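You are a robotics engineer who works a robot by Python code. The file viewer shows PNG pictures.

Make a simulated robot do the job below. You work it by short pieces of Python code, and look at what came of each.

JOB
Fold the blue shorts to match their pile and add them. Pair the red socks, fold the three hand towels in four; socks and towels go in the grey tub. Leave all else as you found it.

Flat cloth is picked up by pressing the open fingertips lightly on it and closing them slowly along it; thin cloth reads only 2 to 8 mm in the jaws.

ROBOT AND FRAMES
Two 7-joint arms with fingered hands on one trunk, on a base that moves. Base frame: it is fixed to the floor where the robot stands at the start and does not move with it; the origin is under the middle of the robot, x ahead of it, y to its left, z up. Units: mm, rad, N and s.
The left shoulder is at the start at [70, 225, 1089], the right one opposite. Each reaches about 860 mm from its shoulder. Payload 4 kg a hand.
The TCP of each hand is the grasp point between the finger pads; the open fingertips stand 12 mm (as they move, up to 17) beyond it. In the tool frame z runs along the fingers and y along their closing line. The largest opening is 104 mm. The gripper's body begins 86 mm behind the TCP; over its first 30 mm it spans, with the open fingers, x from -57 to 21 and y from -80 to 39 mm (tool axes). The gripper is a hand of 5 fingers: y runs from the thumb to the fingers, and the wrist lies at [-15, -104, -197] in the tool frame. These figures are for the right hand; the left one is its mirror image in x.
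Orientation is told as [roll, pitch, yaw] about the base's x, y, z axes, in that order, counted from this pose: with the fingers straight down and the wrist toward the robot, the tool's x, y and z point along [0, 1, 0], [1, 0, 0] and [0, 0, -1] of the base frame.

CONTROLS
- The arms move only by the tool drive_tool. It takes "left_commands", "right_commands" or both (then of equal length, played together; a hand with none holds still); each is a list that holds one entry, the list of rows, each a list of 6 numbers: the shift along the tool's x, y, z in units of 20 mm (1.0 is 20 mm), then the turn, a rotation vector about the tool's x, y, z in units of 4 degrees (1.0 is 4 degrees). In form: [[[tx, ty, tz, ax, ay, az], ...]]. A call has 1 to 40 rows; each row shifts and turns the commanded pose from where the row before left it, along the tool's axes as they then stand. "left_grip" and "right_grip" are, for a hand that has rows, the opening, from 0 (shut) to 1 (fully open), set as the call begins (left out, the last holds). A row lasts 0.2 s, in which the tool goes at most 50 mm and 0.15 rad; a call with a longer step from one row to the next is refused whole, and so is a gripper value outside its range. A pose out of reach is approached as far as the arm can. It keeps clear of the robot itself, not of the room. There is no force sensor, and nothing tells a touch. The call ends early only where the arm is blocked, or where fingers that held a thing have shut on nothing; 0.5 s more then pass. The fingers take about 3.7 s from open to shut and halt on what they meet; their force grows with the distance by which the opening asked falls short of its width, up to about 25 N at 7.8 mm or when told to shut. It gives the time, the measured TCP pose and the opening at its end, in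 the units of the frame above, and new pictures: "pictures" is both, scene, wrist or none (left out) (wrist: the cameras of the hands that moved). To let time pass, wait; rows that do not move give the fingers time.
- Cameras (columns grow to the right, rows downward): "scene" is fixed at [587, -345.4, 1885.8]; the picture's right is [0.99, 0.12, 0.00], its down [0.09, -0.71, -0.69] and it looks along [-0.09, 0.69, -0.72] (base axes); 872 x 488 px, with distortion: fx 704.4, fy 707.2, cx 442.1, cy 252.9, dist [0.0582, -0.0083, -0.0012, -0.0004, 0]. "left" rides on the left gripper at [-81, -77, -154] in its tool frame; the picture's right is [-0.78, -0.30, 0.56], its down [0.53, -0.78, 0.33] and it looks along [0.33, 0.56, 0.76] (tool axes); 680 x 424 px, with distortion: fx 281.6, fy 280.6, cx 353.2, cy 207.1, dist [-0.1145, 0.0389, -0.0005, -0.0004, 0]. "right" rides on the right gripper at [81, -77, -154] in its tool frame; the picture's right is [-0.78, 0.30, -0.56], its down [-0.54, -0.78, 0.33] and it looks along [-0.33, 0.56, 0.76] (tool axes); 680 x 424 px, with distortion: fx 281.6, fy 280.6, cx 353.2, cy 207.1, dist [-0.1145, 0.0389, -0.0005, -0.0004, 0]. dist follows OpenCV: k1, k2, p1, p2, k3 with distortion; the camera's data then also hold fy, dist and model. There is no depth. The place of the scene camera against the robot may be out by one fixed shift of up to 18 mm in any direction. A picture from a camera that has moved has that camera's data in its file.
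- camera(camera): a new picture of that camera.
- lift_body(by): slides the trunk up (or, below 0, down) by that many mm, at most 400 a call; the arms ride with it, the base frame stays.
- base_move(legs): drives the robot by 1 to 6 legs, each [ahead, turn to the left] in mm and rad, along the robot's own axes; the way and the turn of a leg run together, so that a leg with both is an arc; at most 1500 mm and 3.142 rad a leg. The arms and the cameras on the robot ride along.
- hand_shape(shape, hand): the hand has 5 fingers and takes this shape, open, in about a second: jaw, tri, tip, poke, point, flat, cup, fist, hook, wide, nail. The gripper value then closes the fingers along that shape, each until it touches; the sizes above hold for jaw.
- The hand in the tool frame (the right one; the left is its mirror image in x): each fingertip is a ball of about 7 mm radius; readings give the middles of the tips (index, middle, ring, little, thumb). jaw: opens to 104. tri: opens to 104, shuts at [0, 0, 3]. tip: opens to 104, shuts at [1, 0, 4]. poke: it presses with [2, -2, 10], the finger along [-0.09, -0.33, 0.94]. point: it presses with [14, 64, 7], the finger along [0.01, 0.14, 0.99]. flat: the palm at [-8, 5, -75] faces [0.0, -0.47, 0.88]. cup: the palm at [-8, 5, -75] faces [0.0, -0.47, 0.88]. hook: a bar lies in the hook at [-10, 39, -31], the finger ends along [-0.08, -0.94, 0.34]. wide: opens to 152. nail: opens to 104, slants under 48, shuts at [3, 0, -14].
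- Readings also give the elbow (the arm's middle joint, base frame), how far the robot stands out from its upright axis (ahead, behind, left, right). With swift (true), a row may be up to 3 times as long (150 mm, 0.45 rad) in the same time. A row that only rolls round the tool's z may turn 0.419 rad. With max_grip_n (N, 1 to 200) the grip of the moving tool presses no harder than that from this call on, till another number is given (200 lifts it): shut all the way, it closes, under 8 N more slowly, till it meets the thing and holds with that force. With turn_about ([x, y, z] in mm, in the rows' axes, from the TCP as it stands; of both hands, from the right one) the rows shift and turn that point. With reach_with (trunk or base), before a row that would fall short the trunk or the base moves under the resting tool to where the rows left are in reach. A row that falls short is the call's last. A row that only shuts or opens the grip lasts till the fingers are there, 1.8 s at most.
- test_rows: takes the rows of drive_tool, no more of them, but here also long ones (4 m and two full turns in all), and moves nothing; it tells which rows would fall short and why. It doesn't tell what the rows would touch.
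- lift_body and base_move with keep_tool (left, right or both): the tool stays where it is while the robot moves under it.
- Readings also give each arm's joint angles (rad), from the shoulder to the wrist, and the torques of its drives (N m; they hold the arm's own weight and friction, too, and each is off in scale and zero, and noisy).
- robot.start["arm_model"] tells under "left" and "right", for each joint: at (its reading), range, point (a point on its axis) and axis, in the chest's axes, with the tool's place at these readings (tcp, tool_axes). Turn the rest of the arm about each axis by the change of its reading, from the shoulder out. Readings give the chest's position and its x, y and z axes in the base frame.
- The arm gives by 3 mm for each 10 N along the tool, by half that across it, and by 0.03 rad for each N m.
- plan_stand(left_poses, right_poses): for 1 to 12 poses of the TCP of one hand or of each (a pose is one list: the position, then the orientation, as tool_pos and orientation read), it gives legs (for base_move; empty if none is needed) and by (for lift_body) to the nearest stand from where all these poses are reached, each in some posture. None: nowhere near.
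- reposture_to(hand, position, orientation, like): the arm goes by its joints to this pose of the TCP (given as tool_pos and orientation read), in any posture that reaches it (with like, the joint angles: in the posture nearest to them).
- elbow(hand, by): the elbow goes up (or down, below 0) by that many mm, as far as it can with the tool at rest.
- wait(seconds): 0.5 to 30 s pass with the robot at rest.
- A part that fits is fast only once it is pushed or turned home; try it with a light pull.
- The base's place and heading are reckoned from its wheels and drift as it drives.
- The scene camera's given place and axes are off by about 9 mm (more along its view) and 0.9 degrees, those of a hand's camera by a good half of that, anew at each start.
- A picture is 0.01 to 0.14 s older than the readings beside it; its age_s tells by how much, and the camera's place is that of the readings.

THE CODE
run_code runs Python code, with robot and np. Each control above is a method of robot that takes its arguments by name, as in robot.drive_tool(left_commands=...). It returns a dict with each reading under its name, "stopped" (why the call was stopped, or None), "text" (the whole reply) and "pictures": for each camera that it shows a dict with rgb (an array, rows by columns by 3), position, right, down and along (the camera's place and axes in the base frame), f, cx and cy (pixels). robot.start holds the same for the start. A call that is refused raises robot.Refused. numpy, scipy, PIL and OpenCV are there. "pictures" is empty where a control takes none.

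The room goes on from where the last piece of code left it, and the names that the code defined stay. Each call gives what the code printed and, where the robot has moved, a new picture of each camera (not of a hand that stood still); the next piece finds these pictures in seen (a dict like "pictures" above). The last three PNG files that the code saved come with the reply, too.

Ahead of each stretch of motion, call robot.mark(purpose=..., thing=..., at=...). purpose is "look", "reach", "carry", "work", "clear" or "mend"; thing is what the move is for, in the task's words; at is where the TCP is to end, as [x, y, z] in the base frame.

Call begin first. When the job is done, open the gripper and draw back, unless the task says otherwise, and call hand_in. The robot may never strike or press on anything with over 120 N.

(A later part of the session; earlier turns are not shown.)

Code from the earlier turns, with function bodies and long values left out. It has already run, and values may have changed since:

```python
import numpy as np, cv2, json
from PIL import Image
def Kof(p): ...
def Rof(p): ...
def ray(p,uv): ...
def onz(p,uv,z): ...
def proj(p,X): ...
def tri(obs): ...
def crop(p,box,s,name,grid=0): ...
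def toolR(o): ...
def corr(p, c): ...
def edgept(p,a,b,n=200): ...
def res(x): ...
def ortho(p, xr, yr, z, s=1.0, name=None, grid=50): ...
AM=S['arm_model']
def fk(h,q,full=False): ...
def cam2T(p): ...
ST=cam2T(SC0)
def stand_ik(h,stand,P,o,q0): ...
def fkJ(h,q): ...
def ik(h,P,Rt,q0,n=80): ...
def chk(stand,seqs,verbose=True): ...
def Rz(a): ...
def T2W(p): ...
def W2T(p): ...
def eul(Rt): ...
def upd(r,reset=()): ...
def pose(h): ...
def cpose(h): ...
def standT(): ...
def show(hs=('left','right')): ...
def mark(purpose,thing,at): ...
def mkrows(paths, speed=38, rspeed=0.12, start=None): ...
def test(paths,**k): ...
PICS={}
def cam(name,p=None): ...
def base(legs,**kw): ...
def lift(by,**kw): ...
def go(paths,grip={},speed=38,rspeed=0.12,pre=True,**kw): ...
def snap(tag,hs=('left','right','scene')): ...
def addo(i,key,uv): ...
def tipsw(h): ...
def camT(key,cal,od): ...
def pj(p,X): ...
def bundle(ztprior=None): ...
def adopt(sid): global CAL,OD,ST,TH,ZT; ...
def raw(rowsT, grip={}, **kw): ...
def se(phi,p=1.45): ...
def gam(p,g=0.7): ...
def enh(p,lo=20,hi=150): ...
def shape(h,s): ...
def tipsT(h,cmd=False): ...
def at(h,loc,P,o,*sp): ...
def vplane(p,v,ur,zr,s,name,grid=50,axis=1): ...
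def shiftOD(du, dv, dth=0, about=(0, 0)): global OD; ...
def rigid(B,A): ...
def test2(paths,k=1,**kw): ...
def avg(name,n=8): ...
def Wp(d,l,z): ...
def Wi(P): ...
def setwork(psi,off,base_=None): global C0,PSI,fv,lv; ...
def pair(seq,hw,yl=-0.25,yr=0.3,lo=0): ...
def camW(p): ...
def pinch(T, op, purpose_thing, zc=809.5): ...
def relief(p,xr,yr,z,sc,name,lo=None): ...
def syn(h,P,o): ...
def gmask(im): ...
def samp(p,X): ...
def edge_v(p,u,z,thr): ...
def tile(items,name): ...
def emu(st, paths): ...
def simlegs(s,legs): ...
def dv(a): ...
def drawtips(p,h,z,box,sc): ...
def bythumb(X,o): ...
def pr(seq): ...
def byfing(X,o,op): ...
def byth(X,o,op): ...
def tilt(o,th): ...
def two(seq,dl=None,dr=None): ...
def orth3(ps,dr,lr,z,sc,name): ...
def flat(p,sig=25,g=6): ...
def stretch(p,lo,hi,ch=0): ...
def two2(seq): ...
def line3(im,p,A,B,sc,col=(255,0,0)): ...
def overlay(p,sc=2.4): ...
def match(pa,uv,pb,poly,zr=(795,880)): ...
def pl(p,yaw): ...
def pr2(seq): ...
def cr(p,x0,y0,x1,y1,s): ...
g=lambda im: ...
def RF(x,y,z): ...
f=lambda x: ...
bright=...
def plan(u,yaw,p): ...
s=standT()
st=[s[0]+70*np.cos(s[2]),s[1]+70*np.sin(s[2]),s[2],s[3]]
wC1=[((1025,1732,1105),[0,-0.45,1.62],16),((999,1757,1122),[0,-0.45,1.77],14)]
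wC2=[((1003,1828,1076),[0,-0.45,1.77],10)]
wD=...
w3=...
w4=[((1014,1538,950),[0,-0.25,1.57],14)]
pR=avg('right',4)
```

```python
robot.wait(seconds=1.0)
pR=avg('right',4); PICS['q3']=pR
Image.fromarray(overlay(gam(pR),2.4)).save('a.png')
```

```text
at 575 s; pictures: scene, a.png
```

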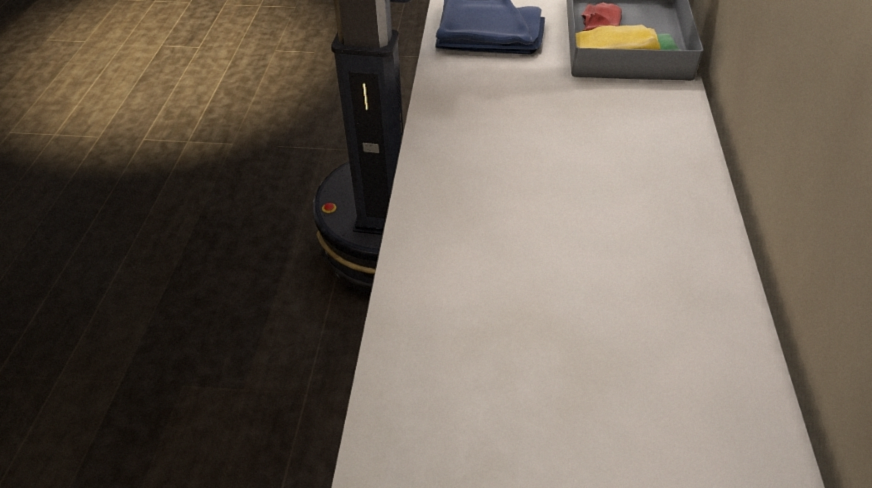

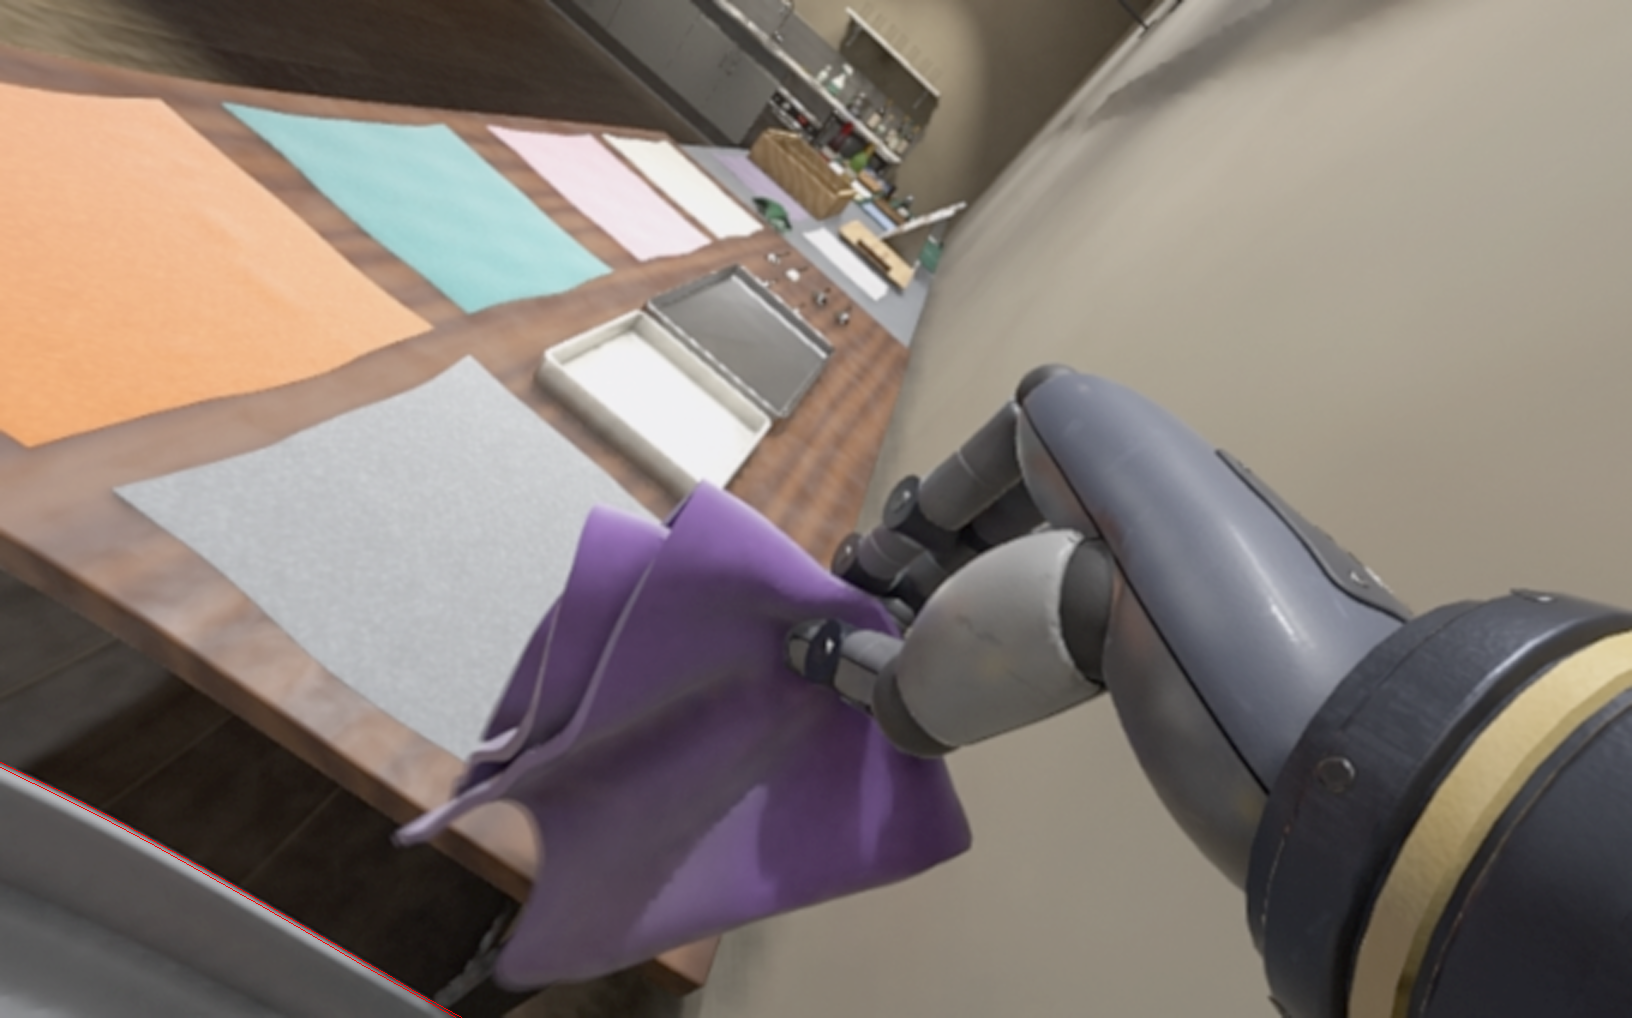

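```python
print('loop corner',onz(pR,(500/2.4-.5,975/2.4-.5),911).round(),'free',onz(pR,(395/2.4-.5,838/2.4-.5),914).round(),'table edge',onz(pR,(450/2.4,830/2.4),851).round())
wC2=[((1003,1833,1100),[0,-0.45,1.77],9),((1003,1830,1078),[0,-0.45,1.77],9)]
wD=[((999,1803,1062),[0,-0.45,1.77],10),((997,1786,1032),[0,-0.45,1.77],12),((1002,1748,1012),[0,-0.45,1.75],13),((1009,1705,992),[0,-0.48,1.7],14)]
if test2({'right':wC2+wD+w3}):
    mark('carry','purple hand towel',[1016,1540,854])
    go({'right':wC2+wD}); show(('right',))
    pR=avg('right',4); ps=avg('scene',6); PICS['q4']=pR
    Image.fromarray(cv2.resize(bright(pR['rgb'][150:424,60:440],1.7),None,fx=3.6,fy=3.6,interpolation=cv2.INTER_CUBIC)).save('a.png')
```

```text
loop corner [1008. 1782.  911.] free [ 942. 1802.  914.] table edge [ 960. 1846.  851.]
34 rows: every row is in reach
right at [1008.8 1706.4  991.6] [-0.   -0.47  1.7 ] cmd [1009. 1705.  992.] open 0.0 q [ 1.71  1.83 -1.81  0.89  2.73 -1.13 -1.47] elbow [ 776. 1377. 1151.]
stand [ 224.62 1403.03    1.51 1165.  ] t 579.9 stopped None
at 580 s; pictures: scene, right, a.png
```

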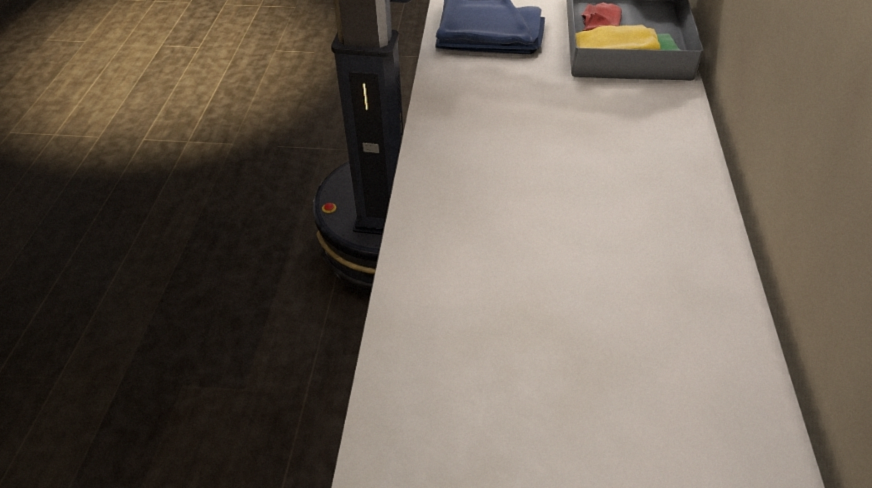

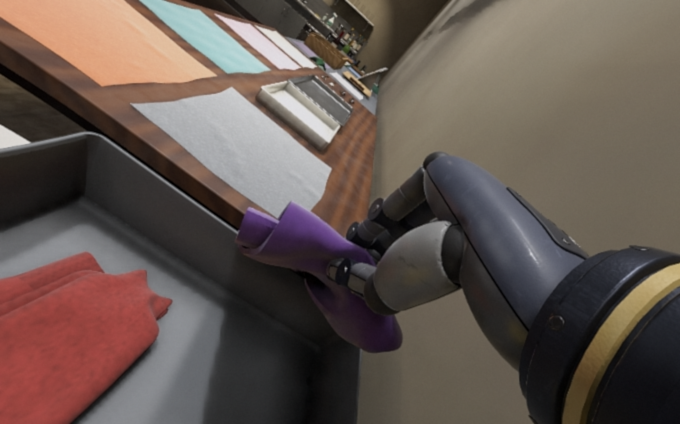

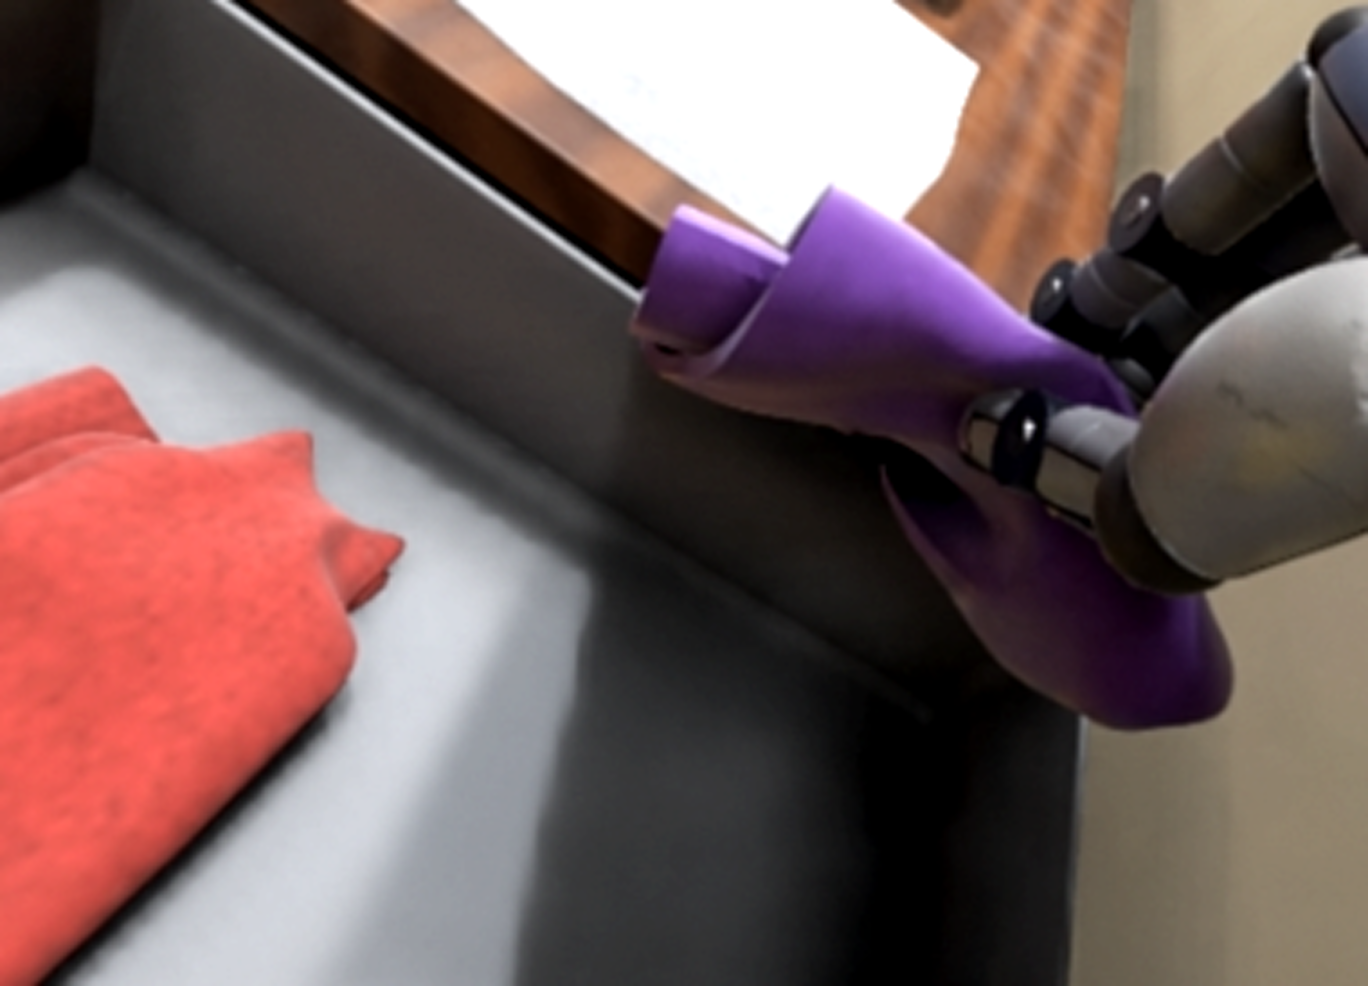

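```python
def onv(p,uv,v):
    o,d=ray(p,uv); return o+d*(v-o[1])/d[1]
for nm,uv in [('loop at rim',(305,279)),('loop edge',(312,297)),('loop edge2',(336,333)),('free',(236,240)),('under',(297,270)),('rim',(230,227))]:
    print(nm,onz(pR,uv,888).round(),onv(pR,uv,1768).round(),onv(pR,uv,1740).round())
pR=avg('right',16)
im=pR['rgb'][220:370,220:420].astype(float); im=(255*np.clip(im/110.,0,1)**0.6).astype(np.uint8)
Image.fromarray(cv2.resize(im,None,fx=7,fy=7,interpolation=cv2.INTER_CUBIC)).save('a.png')
```

```text
loop at rim [1020. 1770.  888.] [1019. 1768.  890.] [1009. 1740.  916.]
loop edge [1034. 1754.  888.] [1040. 1768.  874.] [1027. 1740.  902.]
loop edge2 [1070. 1730.  888.] [1096. 1768.  845.] [1077. 1740.  877.]
free [ 938. 1761.  888.] [ 938. 1768.  881.] [ 939. 1740.  909.]
under [1008. 1775.  888.] [1006. 1768.  895.] [ 998. 1740.  920.]
rim [ 926. 1772.  888.] [ 926. 1768.  891.] [ 928. 1740.  917.]
at 580 s; pictures: a.png
```

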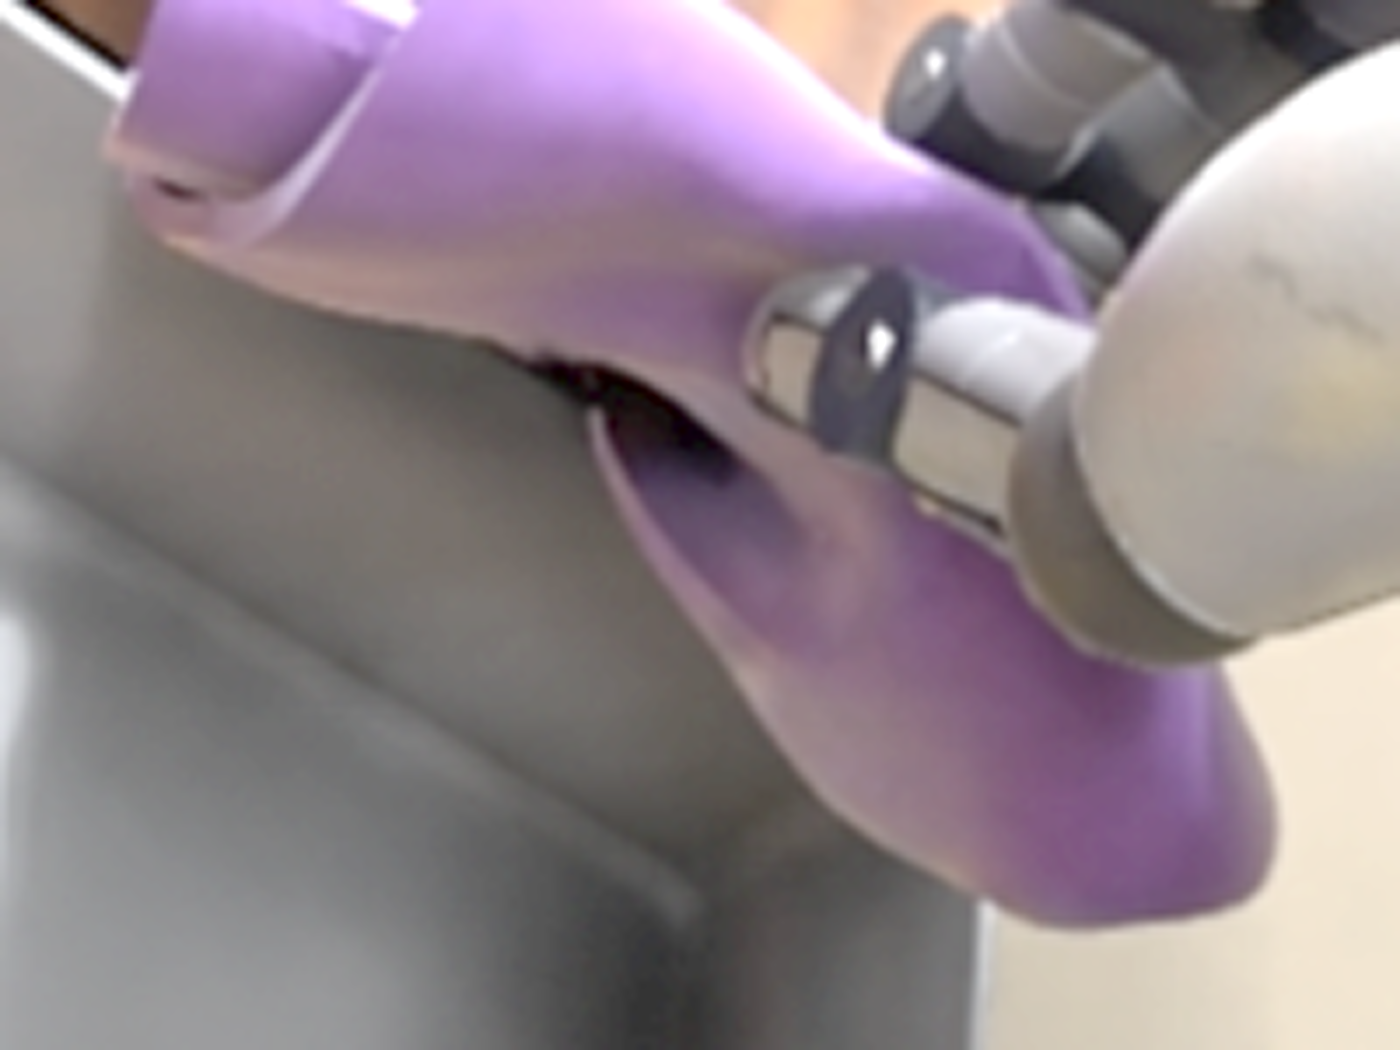

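```python
wE=[((975,1700,988),[0,-0.45,1.65],10),((940,1692,982),[0,-0.45,1.6],10)]
if test2({'right':wE}):
    mark('work','purple hand towel',[940,1692,982])
    go({'right':wE}); show(('right',))
    pR=avg('right',8); PICS['q5']=pR
    im=pR['rgb'][160:400,160:440].astype(float); im=(255*np.clip(im/150.,0,1)**0.65).astype(np.uint8)
    Image.fromarray(cv2.resize(im,None,fx=4.5,fy=4.5,interpolation=cv2.INTER_CUBIC)).save('a.png')
```

```text
8 rows: every row is in reach
right at [ 939.9 1693.2  981.4] [-0.   -0.45  1.6 ] cmd [ 940. 1692.  982.] open 0.0 q [ 1.72  2.1  -1.77  1.44  2.48 -0.82 -1.19] elbow [ 741. 1295. 1139.]
stand [ 224.62 1403.03    1.51 1165.3 ] t 582.4 stopped None
at 583 s; pictures: scene, right, a.png
```

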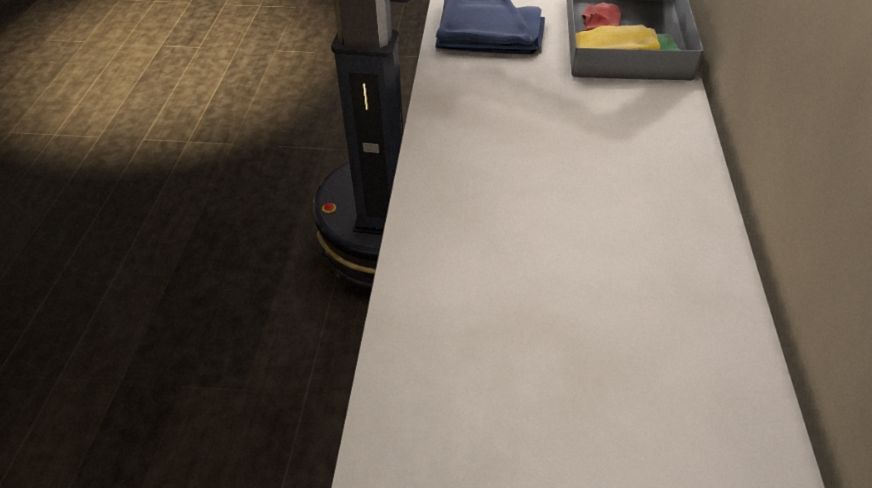

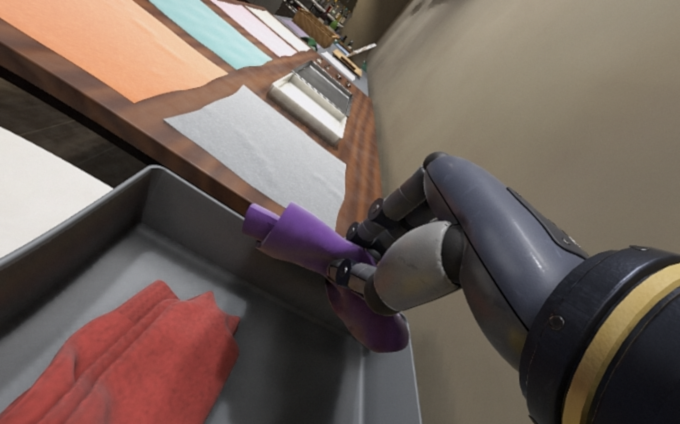

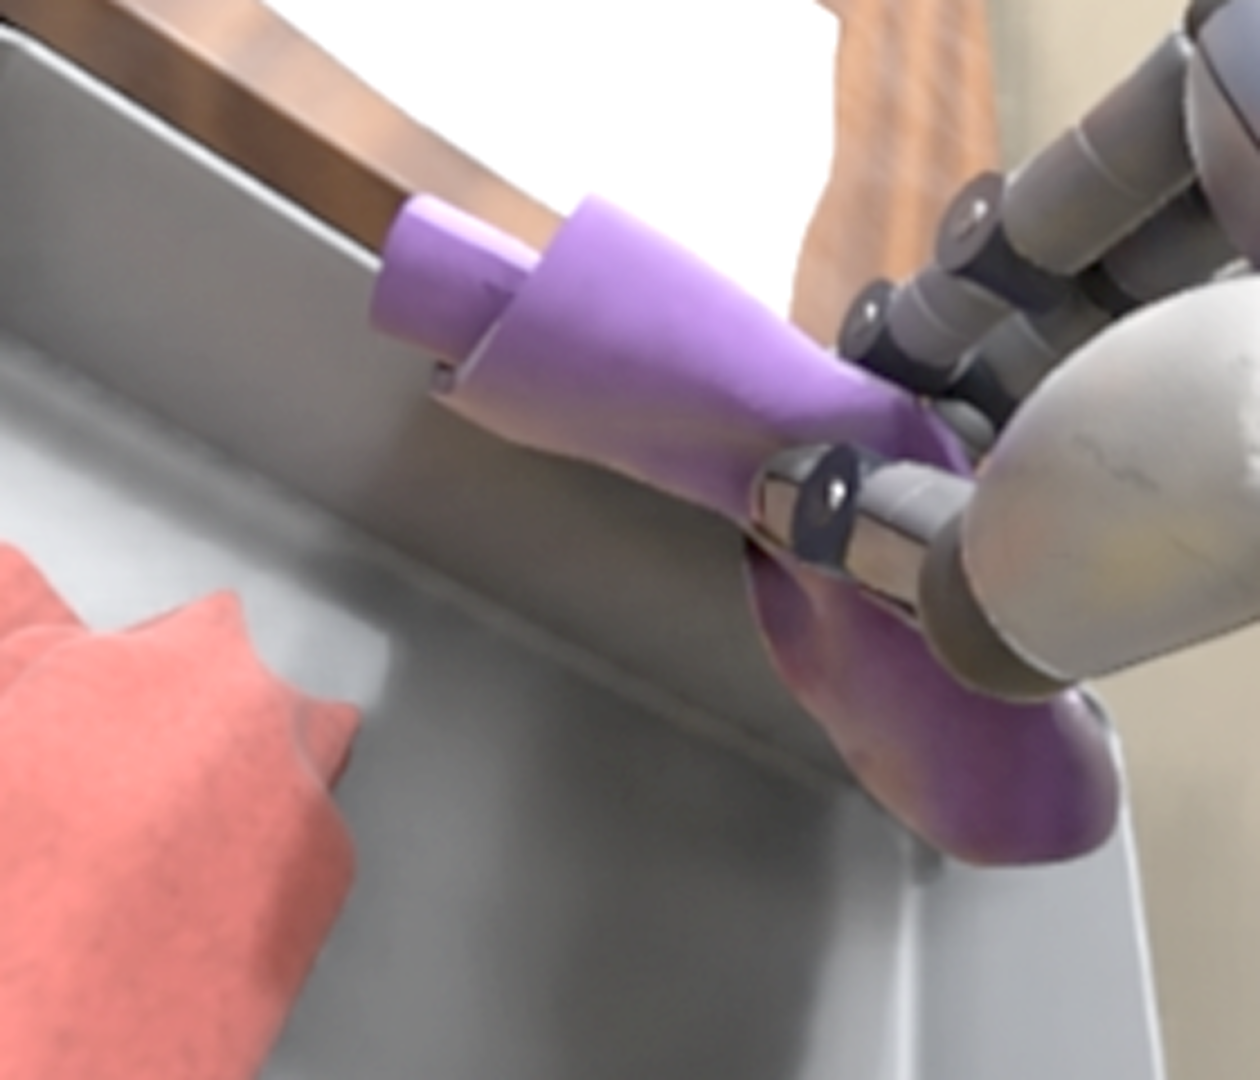

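```python
for nm,uv in [('loop at rim',(160+748/4.5,160+540/4.5)),('loop edge',(160+760/4.5,160+620/4.5)),('loop edge2',(160+850/4.5,160+770/4.5)),('free',(160+432/4.5,160+390/4.5)),('rim',(160+378/4.5,160+265/4.5))]:
    print(nm,np.round(uv),onz(pR,uv,888).round(),onv(pR,uv,1768).round(),onv(pR,uv,1740).round())
print(pR['position'].round())
# what could the left hand camera / scene see
print(pj(ST,[1000,1770,886]),pj(ST,[1000,1650,850]))
```

```text
loop at rim [326. 280.] [ 977. 1755.  888.] [ 984. 1768.  876.] [ 968. 1740.  903.]
loop edge [329. 298.] [ 983. 1735.  888.] [1005. 1768.  853.] [ 986. 1740.  883.]
loop edge2 [349. 331.] [1011. 1709.  888.] [1067. 1768.  815.] [1040. 1740.  849.]
free [256. 247.] [ 894. 1746.  888.] [ 898. 1768.  866.] [ 893. 1740.  894.]
rim [244. 219.] [ 871. 1771.  888.] [ 871. 1768.  891.] [ 869. 1740.  915.]
[ 859. 1547. 1087.]
[643.03 -26.76] [644.73   4.09]
at 583 s; pictures: none, as the robot has not moved
```

```python
wF=[((1000,1690,984),[0,-0.45,1.62],14),((1046,1680,976),[0,-0.45,1.6],12),((1042,1640,948),[0,-0.48,1.6],14),((1024,1592,905),[0,-0.46,1.58],15),((1016,1562,874),[0,-0.4,1.57],12)]
if test2({'right':wF+[((1016,1540,854),[0,-0.3,1.57],10)]}):
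    mark('carry','purple hand towel',[1016,1562,874])
    go({'right':wF}); show(('right',))
    pR=avg('right',6); ps=avg('scene',6); PICS['q6']=pR
    im=pR['rgb'][100:400,120:460].astype(float); im=(255*np.clip(im/170.,0,1)**0.65).astype(np.uint8)
    Image.fromarray(cv2.resize(im,None,fx=3.6,fy=3.6,interpolation=cv2.INTER_CUBIC)).save('a.png')
    Image.fromarray(g(cr(ps,540,0,740,100,6))).save('b.png')
```

```text
24 rows: every row is in reach
right at [1015.6 1563.6  873.9] [ 0.   -0.4   1.57] cmd [1016. 1562.  874.] open 0.0 q [ 2.15  2.15 -2.02  0.87  2.37 -1.21 -1.54] elbow [ 735. 1311. 1068.]
stand [ 224.62 1403.03    1.51 1164.8 ] t 587.3 stopped None
at 588 s; pictures: scene, right, a.png, b.png
```

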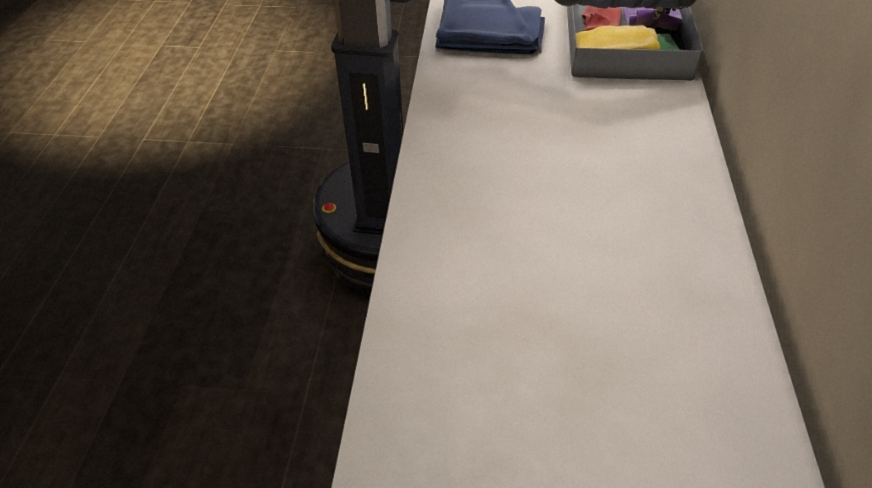

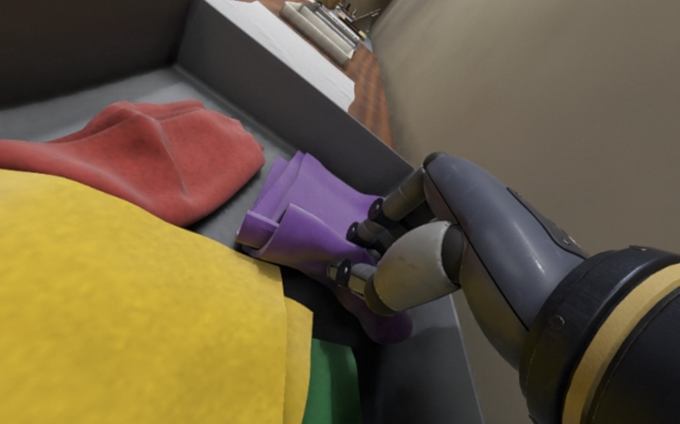

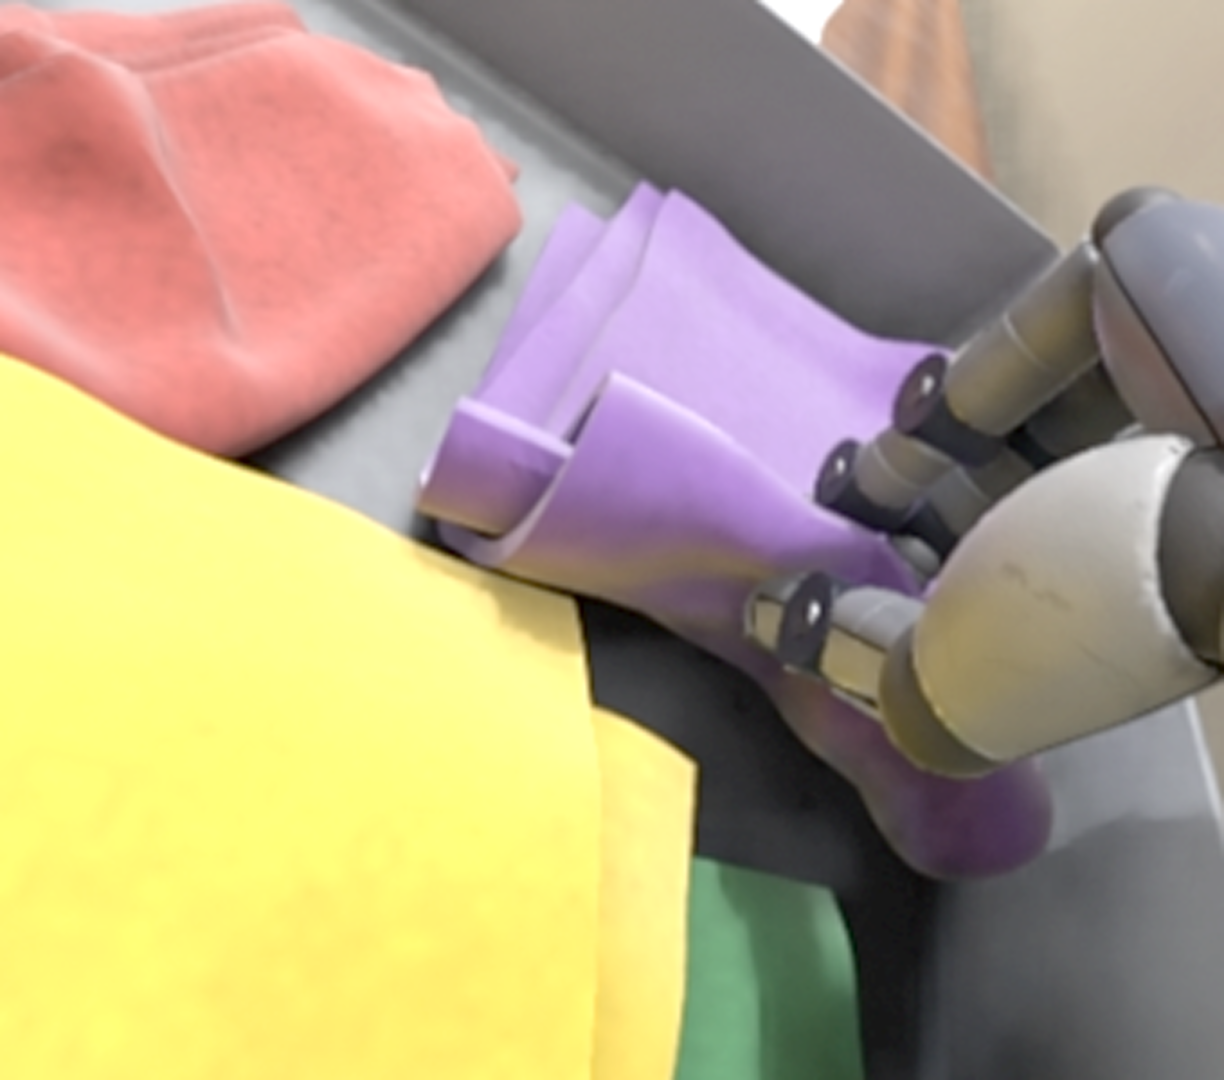

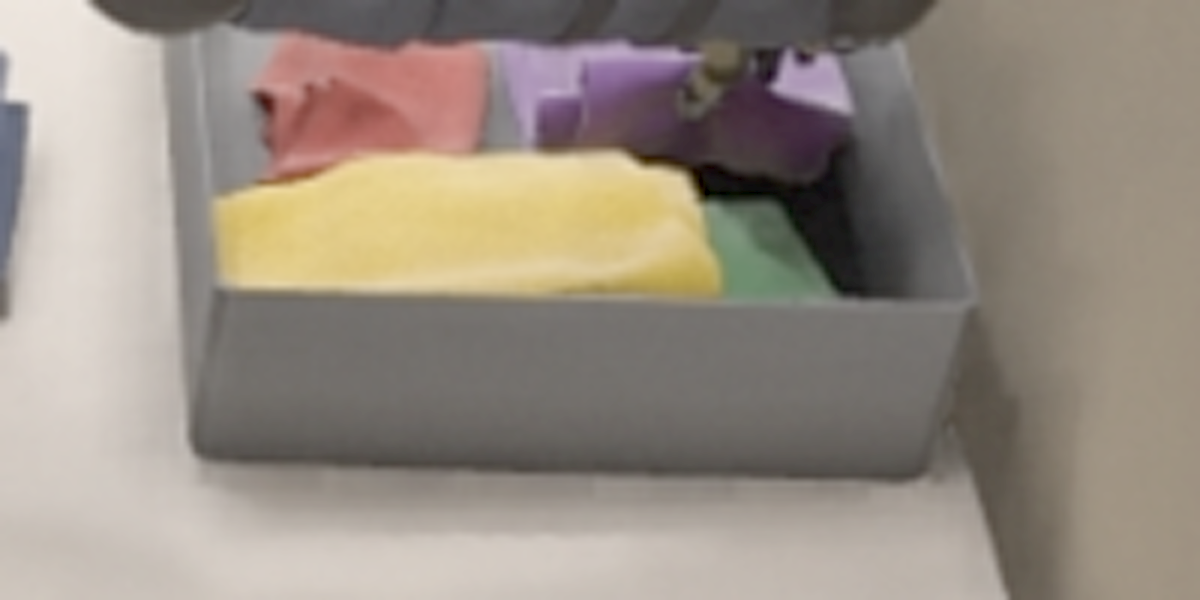

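```python
o=ortho(gam(pR,0.65),(880,1130),(1480,1800),820,3.0,'a.png',25)
f=lambda x,y:(120+x/3.6-.5,100+y/3.6-.5)
for nm,uv in [('c1',f(572,203)),('c2',f(643,182)),('c3',f(672,189)),('edge',f(760,275)),('edge2',f(860,330)),('edge3',f(945,347))]:
    print(nm,[onz(pR,uv,z).round().tolist() for z in (808,820,835)])
for nm,a,b in [('top free outer',f(612,374),(540+582/6-.5,62/6-.5)),('top free inner',f(462,397),(540+540/6-.5,98/6-.5)),('yellow c',f(697,765),(540+690/6-.5,172/6-.5))]:
    print(nm,tri([(pR,a),(ps,b)]))
```

```text
c1 [[944.0, 1727.0, 808.0], [943.0, 1707.0, 820.0], [942.0, 1681.0, 835.0]]
c2 [[962.0, 1769.0, 808.0], [960.0, 1746.0, 820.0], [957.0, 1717.0, 835.0]]
c3 [[973.0, 1779.0, 808.0], [971.0, 1755.0, 820.0], [967.0, 1725.0, 835.0]]
edge [[1018.0, 1763.0, 808.0], [1012.0, 1740.0, 820.0], [1005.0, 1712.0, 835.0]]
edge2 [[1068.0, 1774.0, 808.0], [1058.0, 1751.0, 820.0], [1047.0, 1721.0, 835.0]]
edge3 [[1117.0, 1810.0, 808.0], [1104.0, 1784.0, 820.0], [1089.0, 1752.0, 835.0]]
top free outer (array([ 963.95, 1579.6 ,  868.5 ]), [1.857082690891868, 1.8570826908921174])
top free inner (array([ 942.88, 1557.89,  862.33]), [2.668631404472372, 2.6686314044720847])
yellow c (array([1015.48, 1533.81,  836.69]), [2.691474875930636, 2.691474875930492])
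at 588 s; pictures: a.png
```

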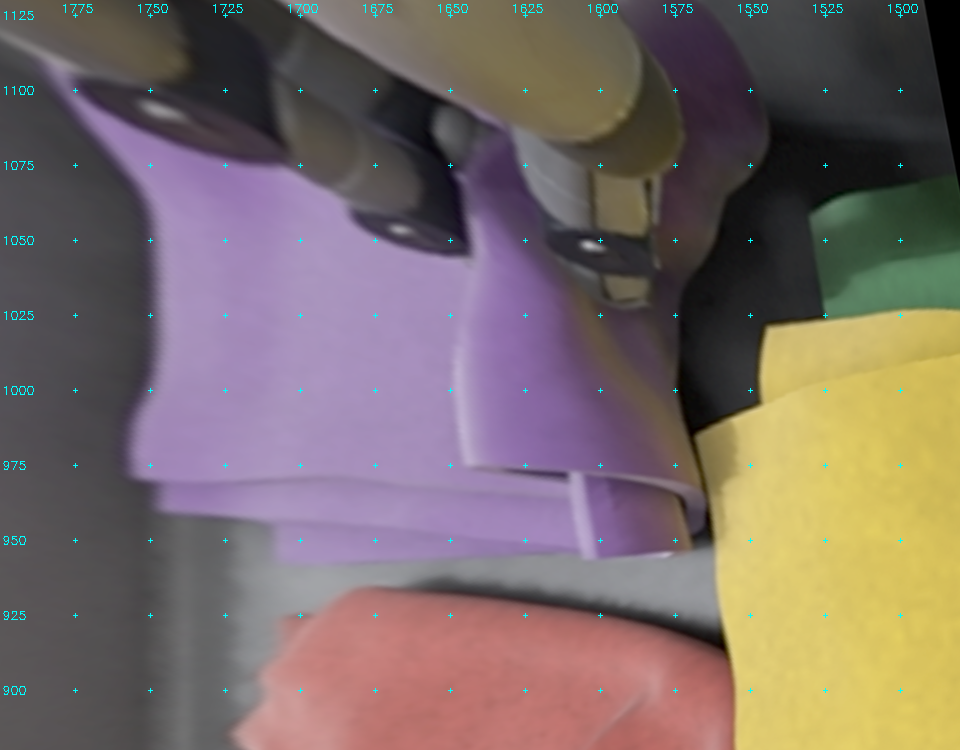

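```python
wG=[((1016,1543,853),[0,-0.33,1.57],9)]
wH=[((1016,1538,872),[0,-0.3,1.57],8),((1010,1540,925),[0,-0.22,1.57],14)]
if test2({'right':wG+wH}):
    mark('carry','purple hand towel',[1016,1543,853])
    go({'right':wG})
    mark('clear','purple hand towel',[1010,1540,925])
    raw({'right':[[0,0,0]]*5},grip={'right':28})
    go({'right':wH}); show(('right',))
    pR=avg('right',6); ps=avg('scene',6); PICS['q7']=pR
    im=pR['rgb'][60:400,120:460].astype(float); im=(255*np.clip(im/170.,0,1)**0.65).astype(np.uint8)
    Image.fromarray(cv2.resize(im,None,fx=3.2,fy=3.2,interpolation=cv2.INTER_CUBIC)).save('a.png')
    Image.fromarray(g(cr(ps,540,0,740,100,6))).save('b.png')
```

```text
11 rows: every row is in reach
right at [1009.3 1540.7  925.5] [ 0.   -0.22  1.57] cmd [1010. 1540.  925.] open 29.9 q [ 1.83  2.15 -1.78  1.04  2.28 -1.21 -1.34] elbow [ 734. 1287. 1119.]
stand [ 224.62 1402.93    1.51 1164.9 ] t 592.9 stopped None
at 593 s; pictures: scene, right, a.png, b.png
```

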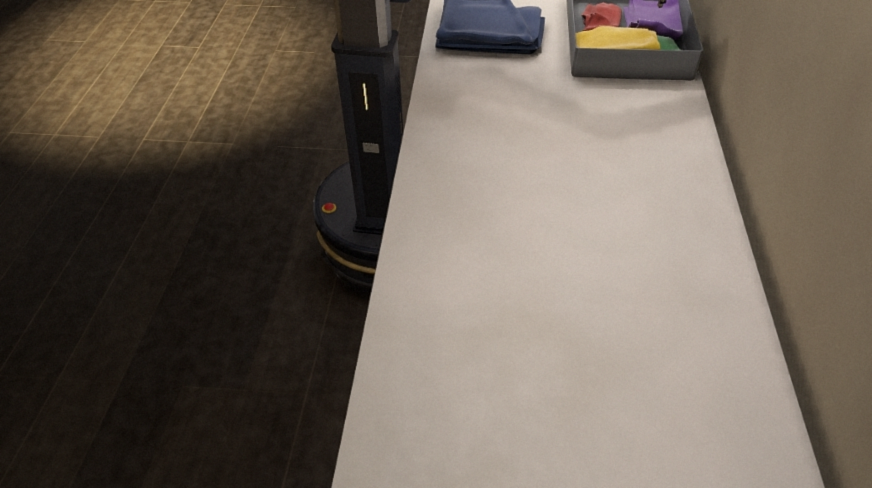

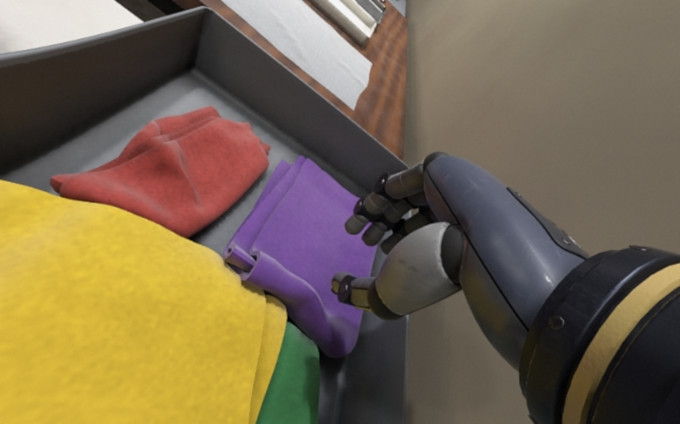

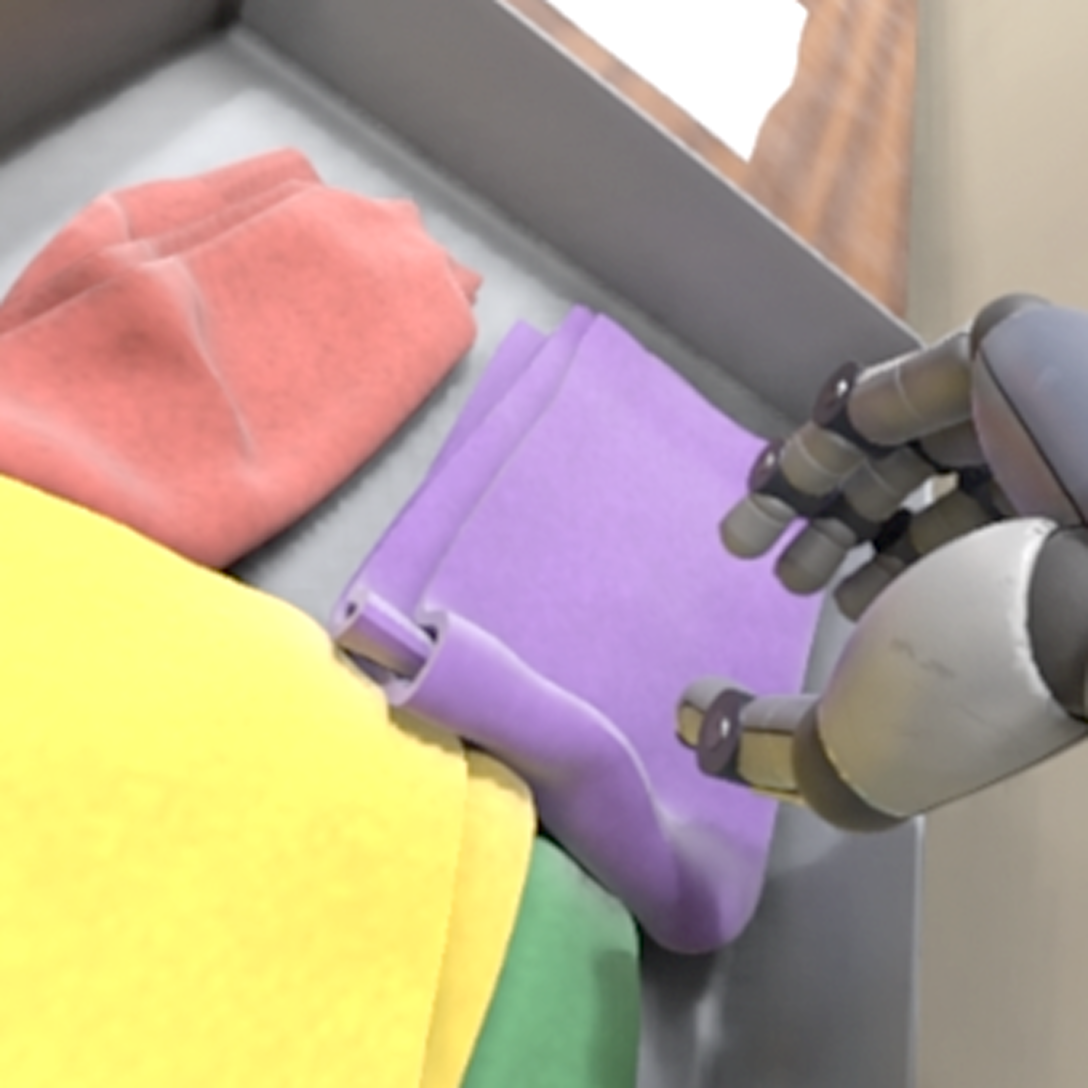

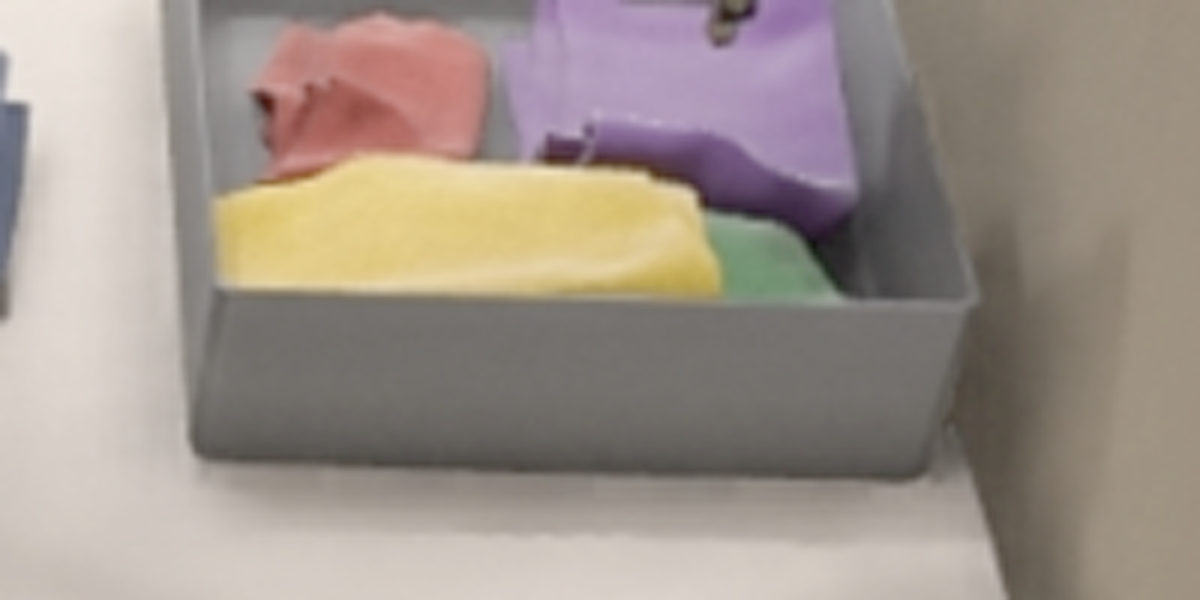

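```python
f=lambda x,y:(120+x/3.2-.5,60+y/3.2-.5); s_=lambda x,y:(540+x/6-.5,y/6-.5)
for nm,a,b in [('top free outer',f(435,614),s_(592,124)),('top free inner',f(362,590),s_(548,134)),('crest',f(600,712),s_(705,128)),('loop end',f(755,890),s_(857,195)),('yellow c',f(535,810),s_(695,188)),('under corner',f(520,320),s_(505,42))]:
    print(nm,tri([(pR,a),(ps,b)]))
o=ortho(gam(pR,0.65),(780,1130),(1420,1800),820,2.6,'a.png',25)
o=ortho(gam(ps,0.8),(780,1130),(1420,1800),825,2.6,'b.png',25)
```

```text
top free outer (array([ 965.54, 1548.77,  853.48]), [4.826593532118664, 4.826593532118845])
top free inner (array([ 946.15, 1546.37,  849.83]), [4.192378098846499, 4.192378098846188])
crest (array([1019.37, 1549.82,  850.28]), [4.56853964120069, 4.568539641200618])
loop end (array([1095.24, 1531.83,  827.78]), [2.3487681603466606, 2.3487681603464754])
yellow c (array([1015.3 , 1522.21,  835.16]), [4.017072922958346, 4.017072922958429])
under corner (array([ 948.07, 1709.86,  812.02]), [2.8605088148840343, 2.8605088148837234])
at 593 s; pictures: a.png, b.png
```

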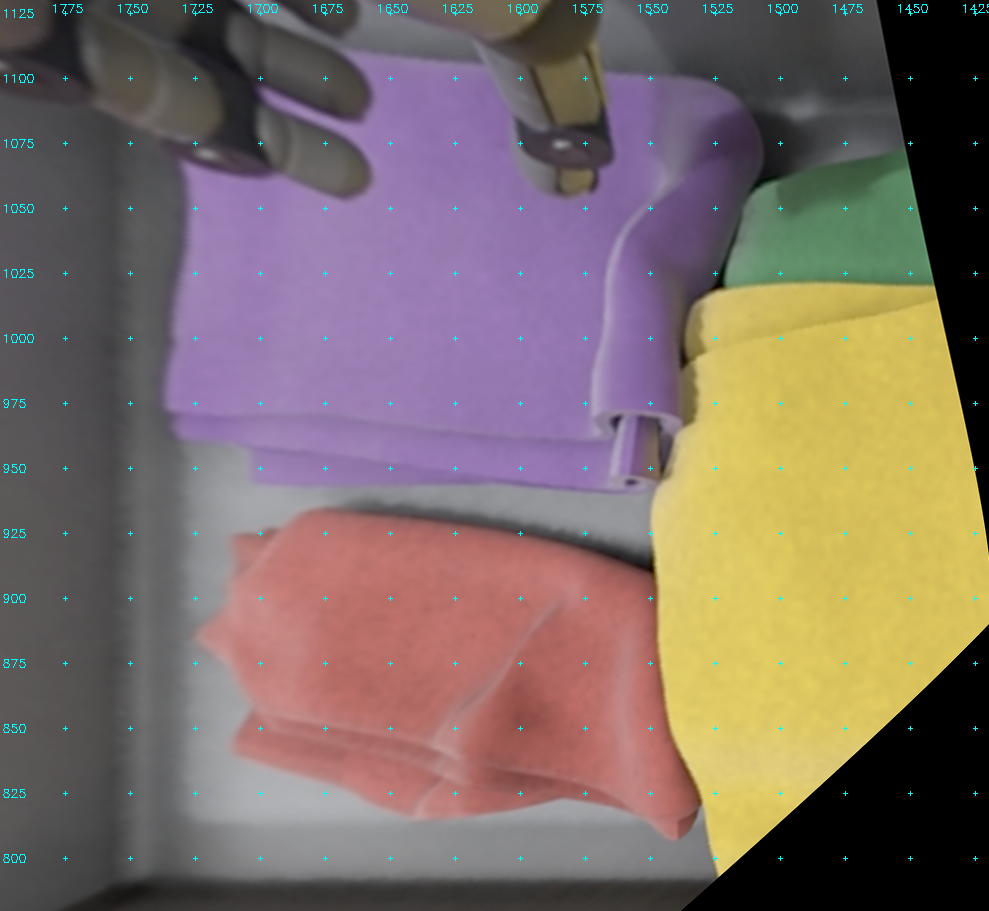

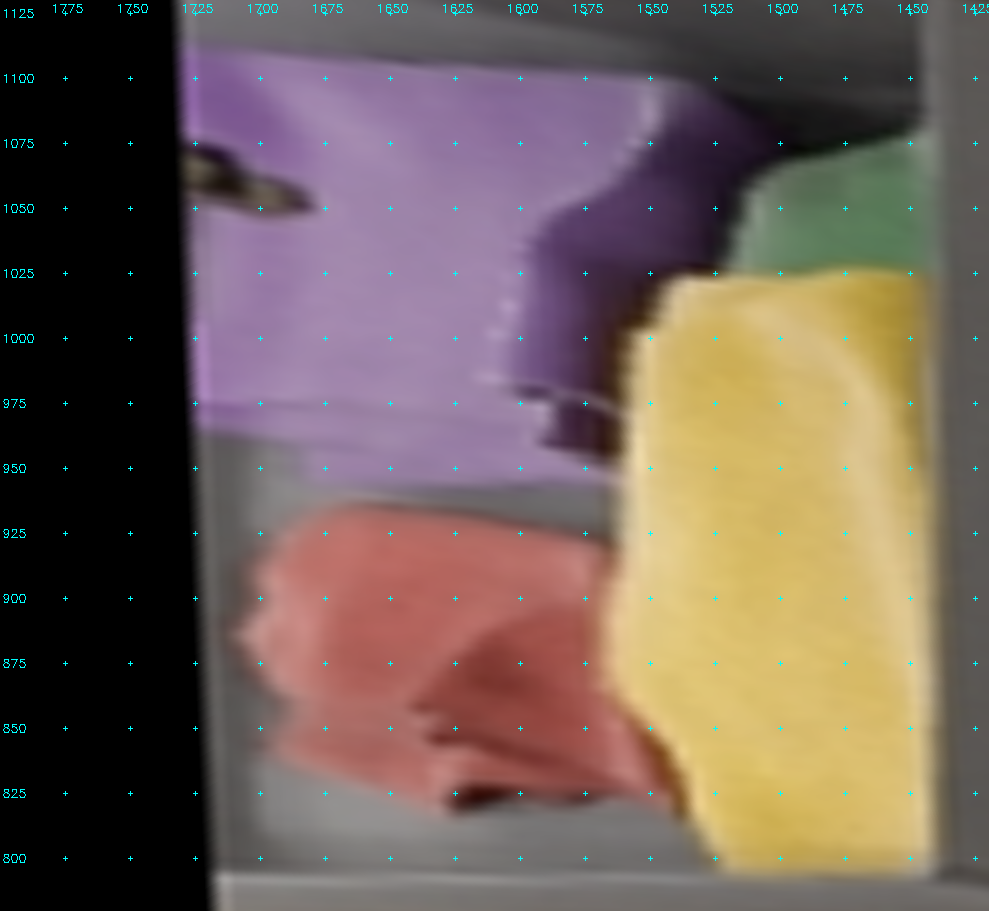

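```python
wI=[((1018,1630,890),[0,-0.1,1.57],20),((1022,1662,845),[0,-0.03,1.57],14),((1022,1662,825.5),[0,-0.02,1.57],7)]
wJ=[((1021,1685,825.5),[0,-0.02,1.57],5)]
if test2({'right':wI+wJ}):
    mark('reach','purple hand towel',[1022,1662,825.5])
    go({'right':wI},grip={'right':46}); show(('right',))
    print(tipsT('right').round(1) if True else '')
    pR=avg('right',6); ps=avg('scene',6); PICS['q8']=pR
    im=pR['rgb'][120:424,160:500].astype(float); im=(255*np.clip(im/170.,0,1)**0.65).astype(np.uint8)
    Image.fromarray(cv2.resize(im,None,fx=3.4,fy=3.4,interpolation=cv2.INTER_CUBIC)).save('a.png')
    Image.fromarray(g(cr(ps,540,0,740,100,6))).save('b.png')
```

```text
17 rows: every row is in reach
right at [1021.9 1663.5  829.7] [-0.   -0.02  1.57] cmd [1022.  1662.   825.5] open 44.9 q [ 2.05  1.72 -2.52  0.8   2.57 -0.92 -1.37] elbow [ 783. 1416. 1134.]
stand [ 224.62 1402.93    1.51 1165.  ] t 596.0 stopped None
[[1016.1 1692.7  826.5]
 [1033.1 1692.1  826.3]
 [1050.3 1694.4  830. ]
 [1064.6 1694.9  842.4]
 [1021.8 1632.1  826.1]]
at 596 s; pictures: scene, right, a.png, b.png
```

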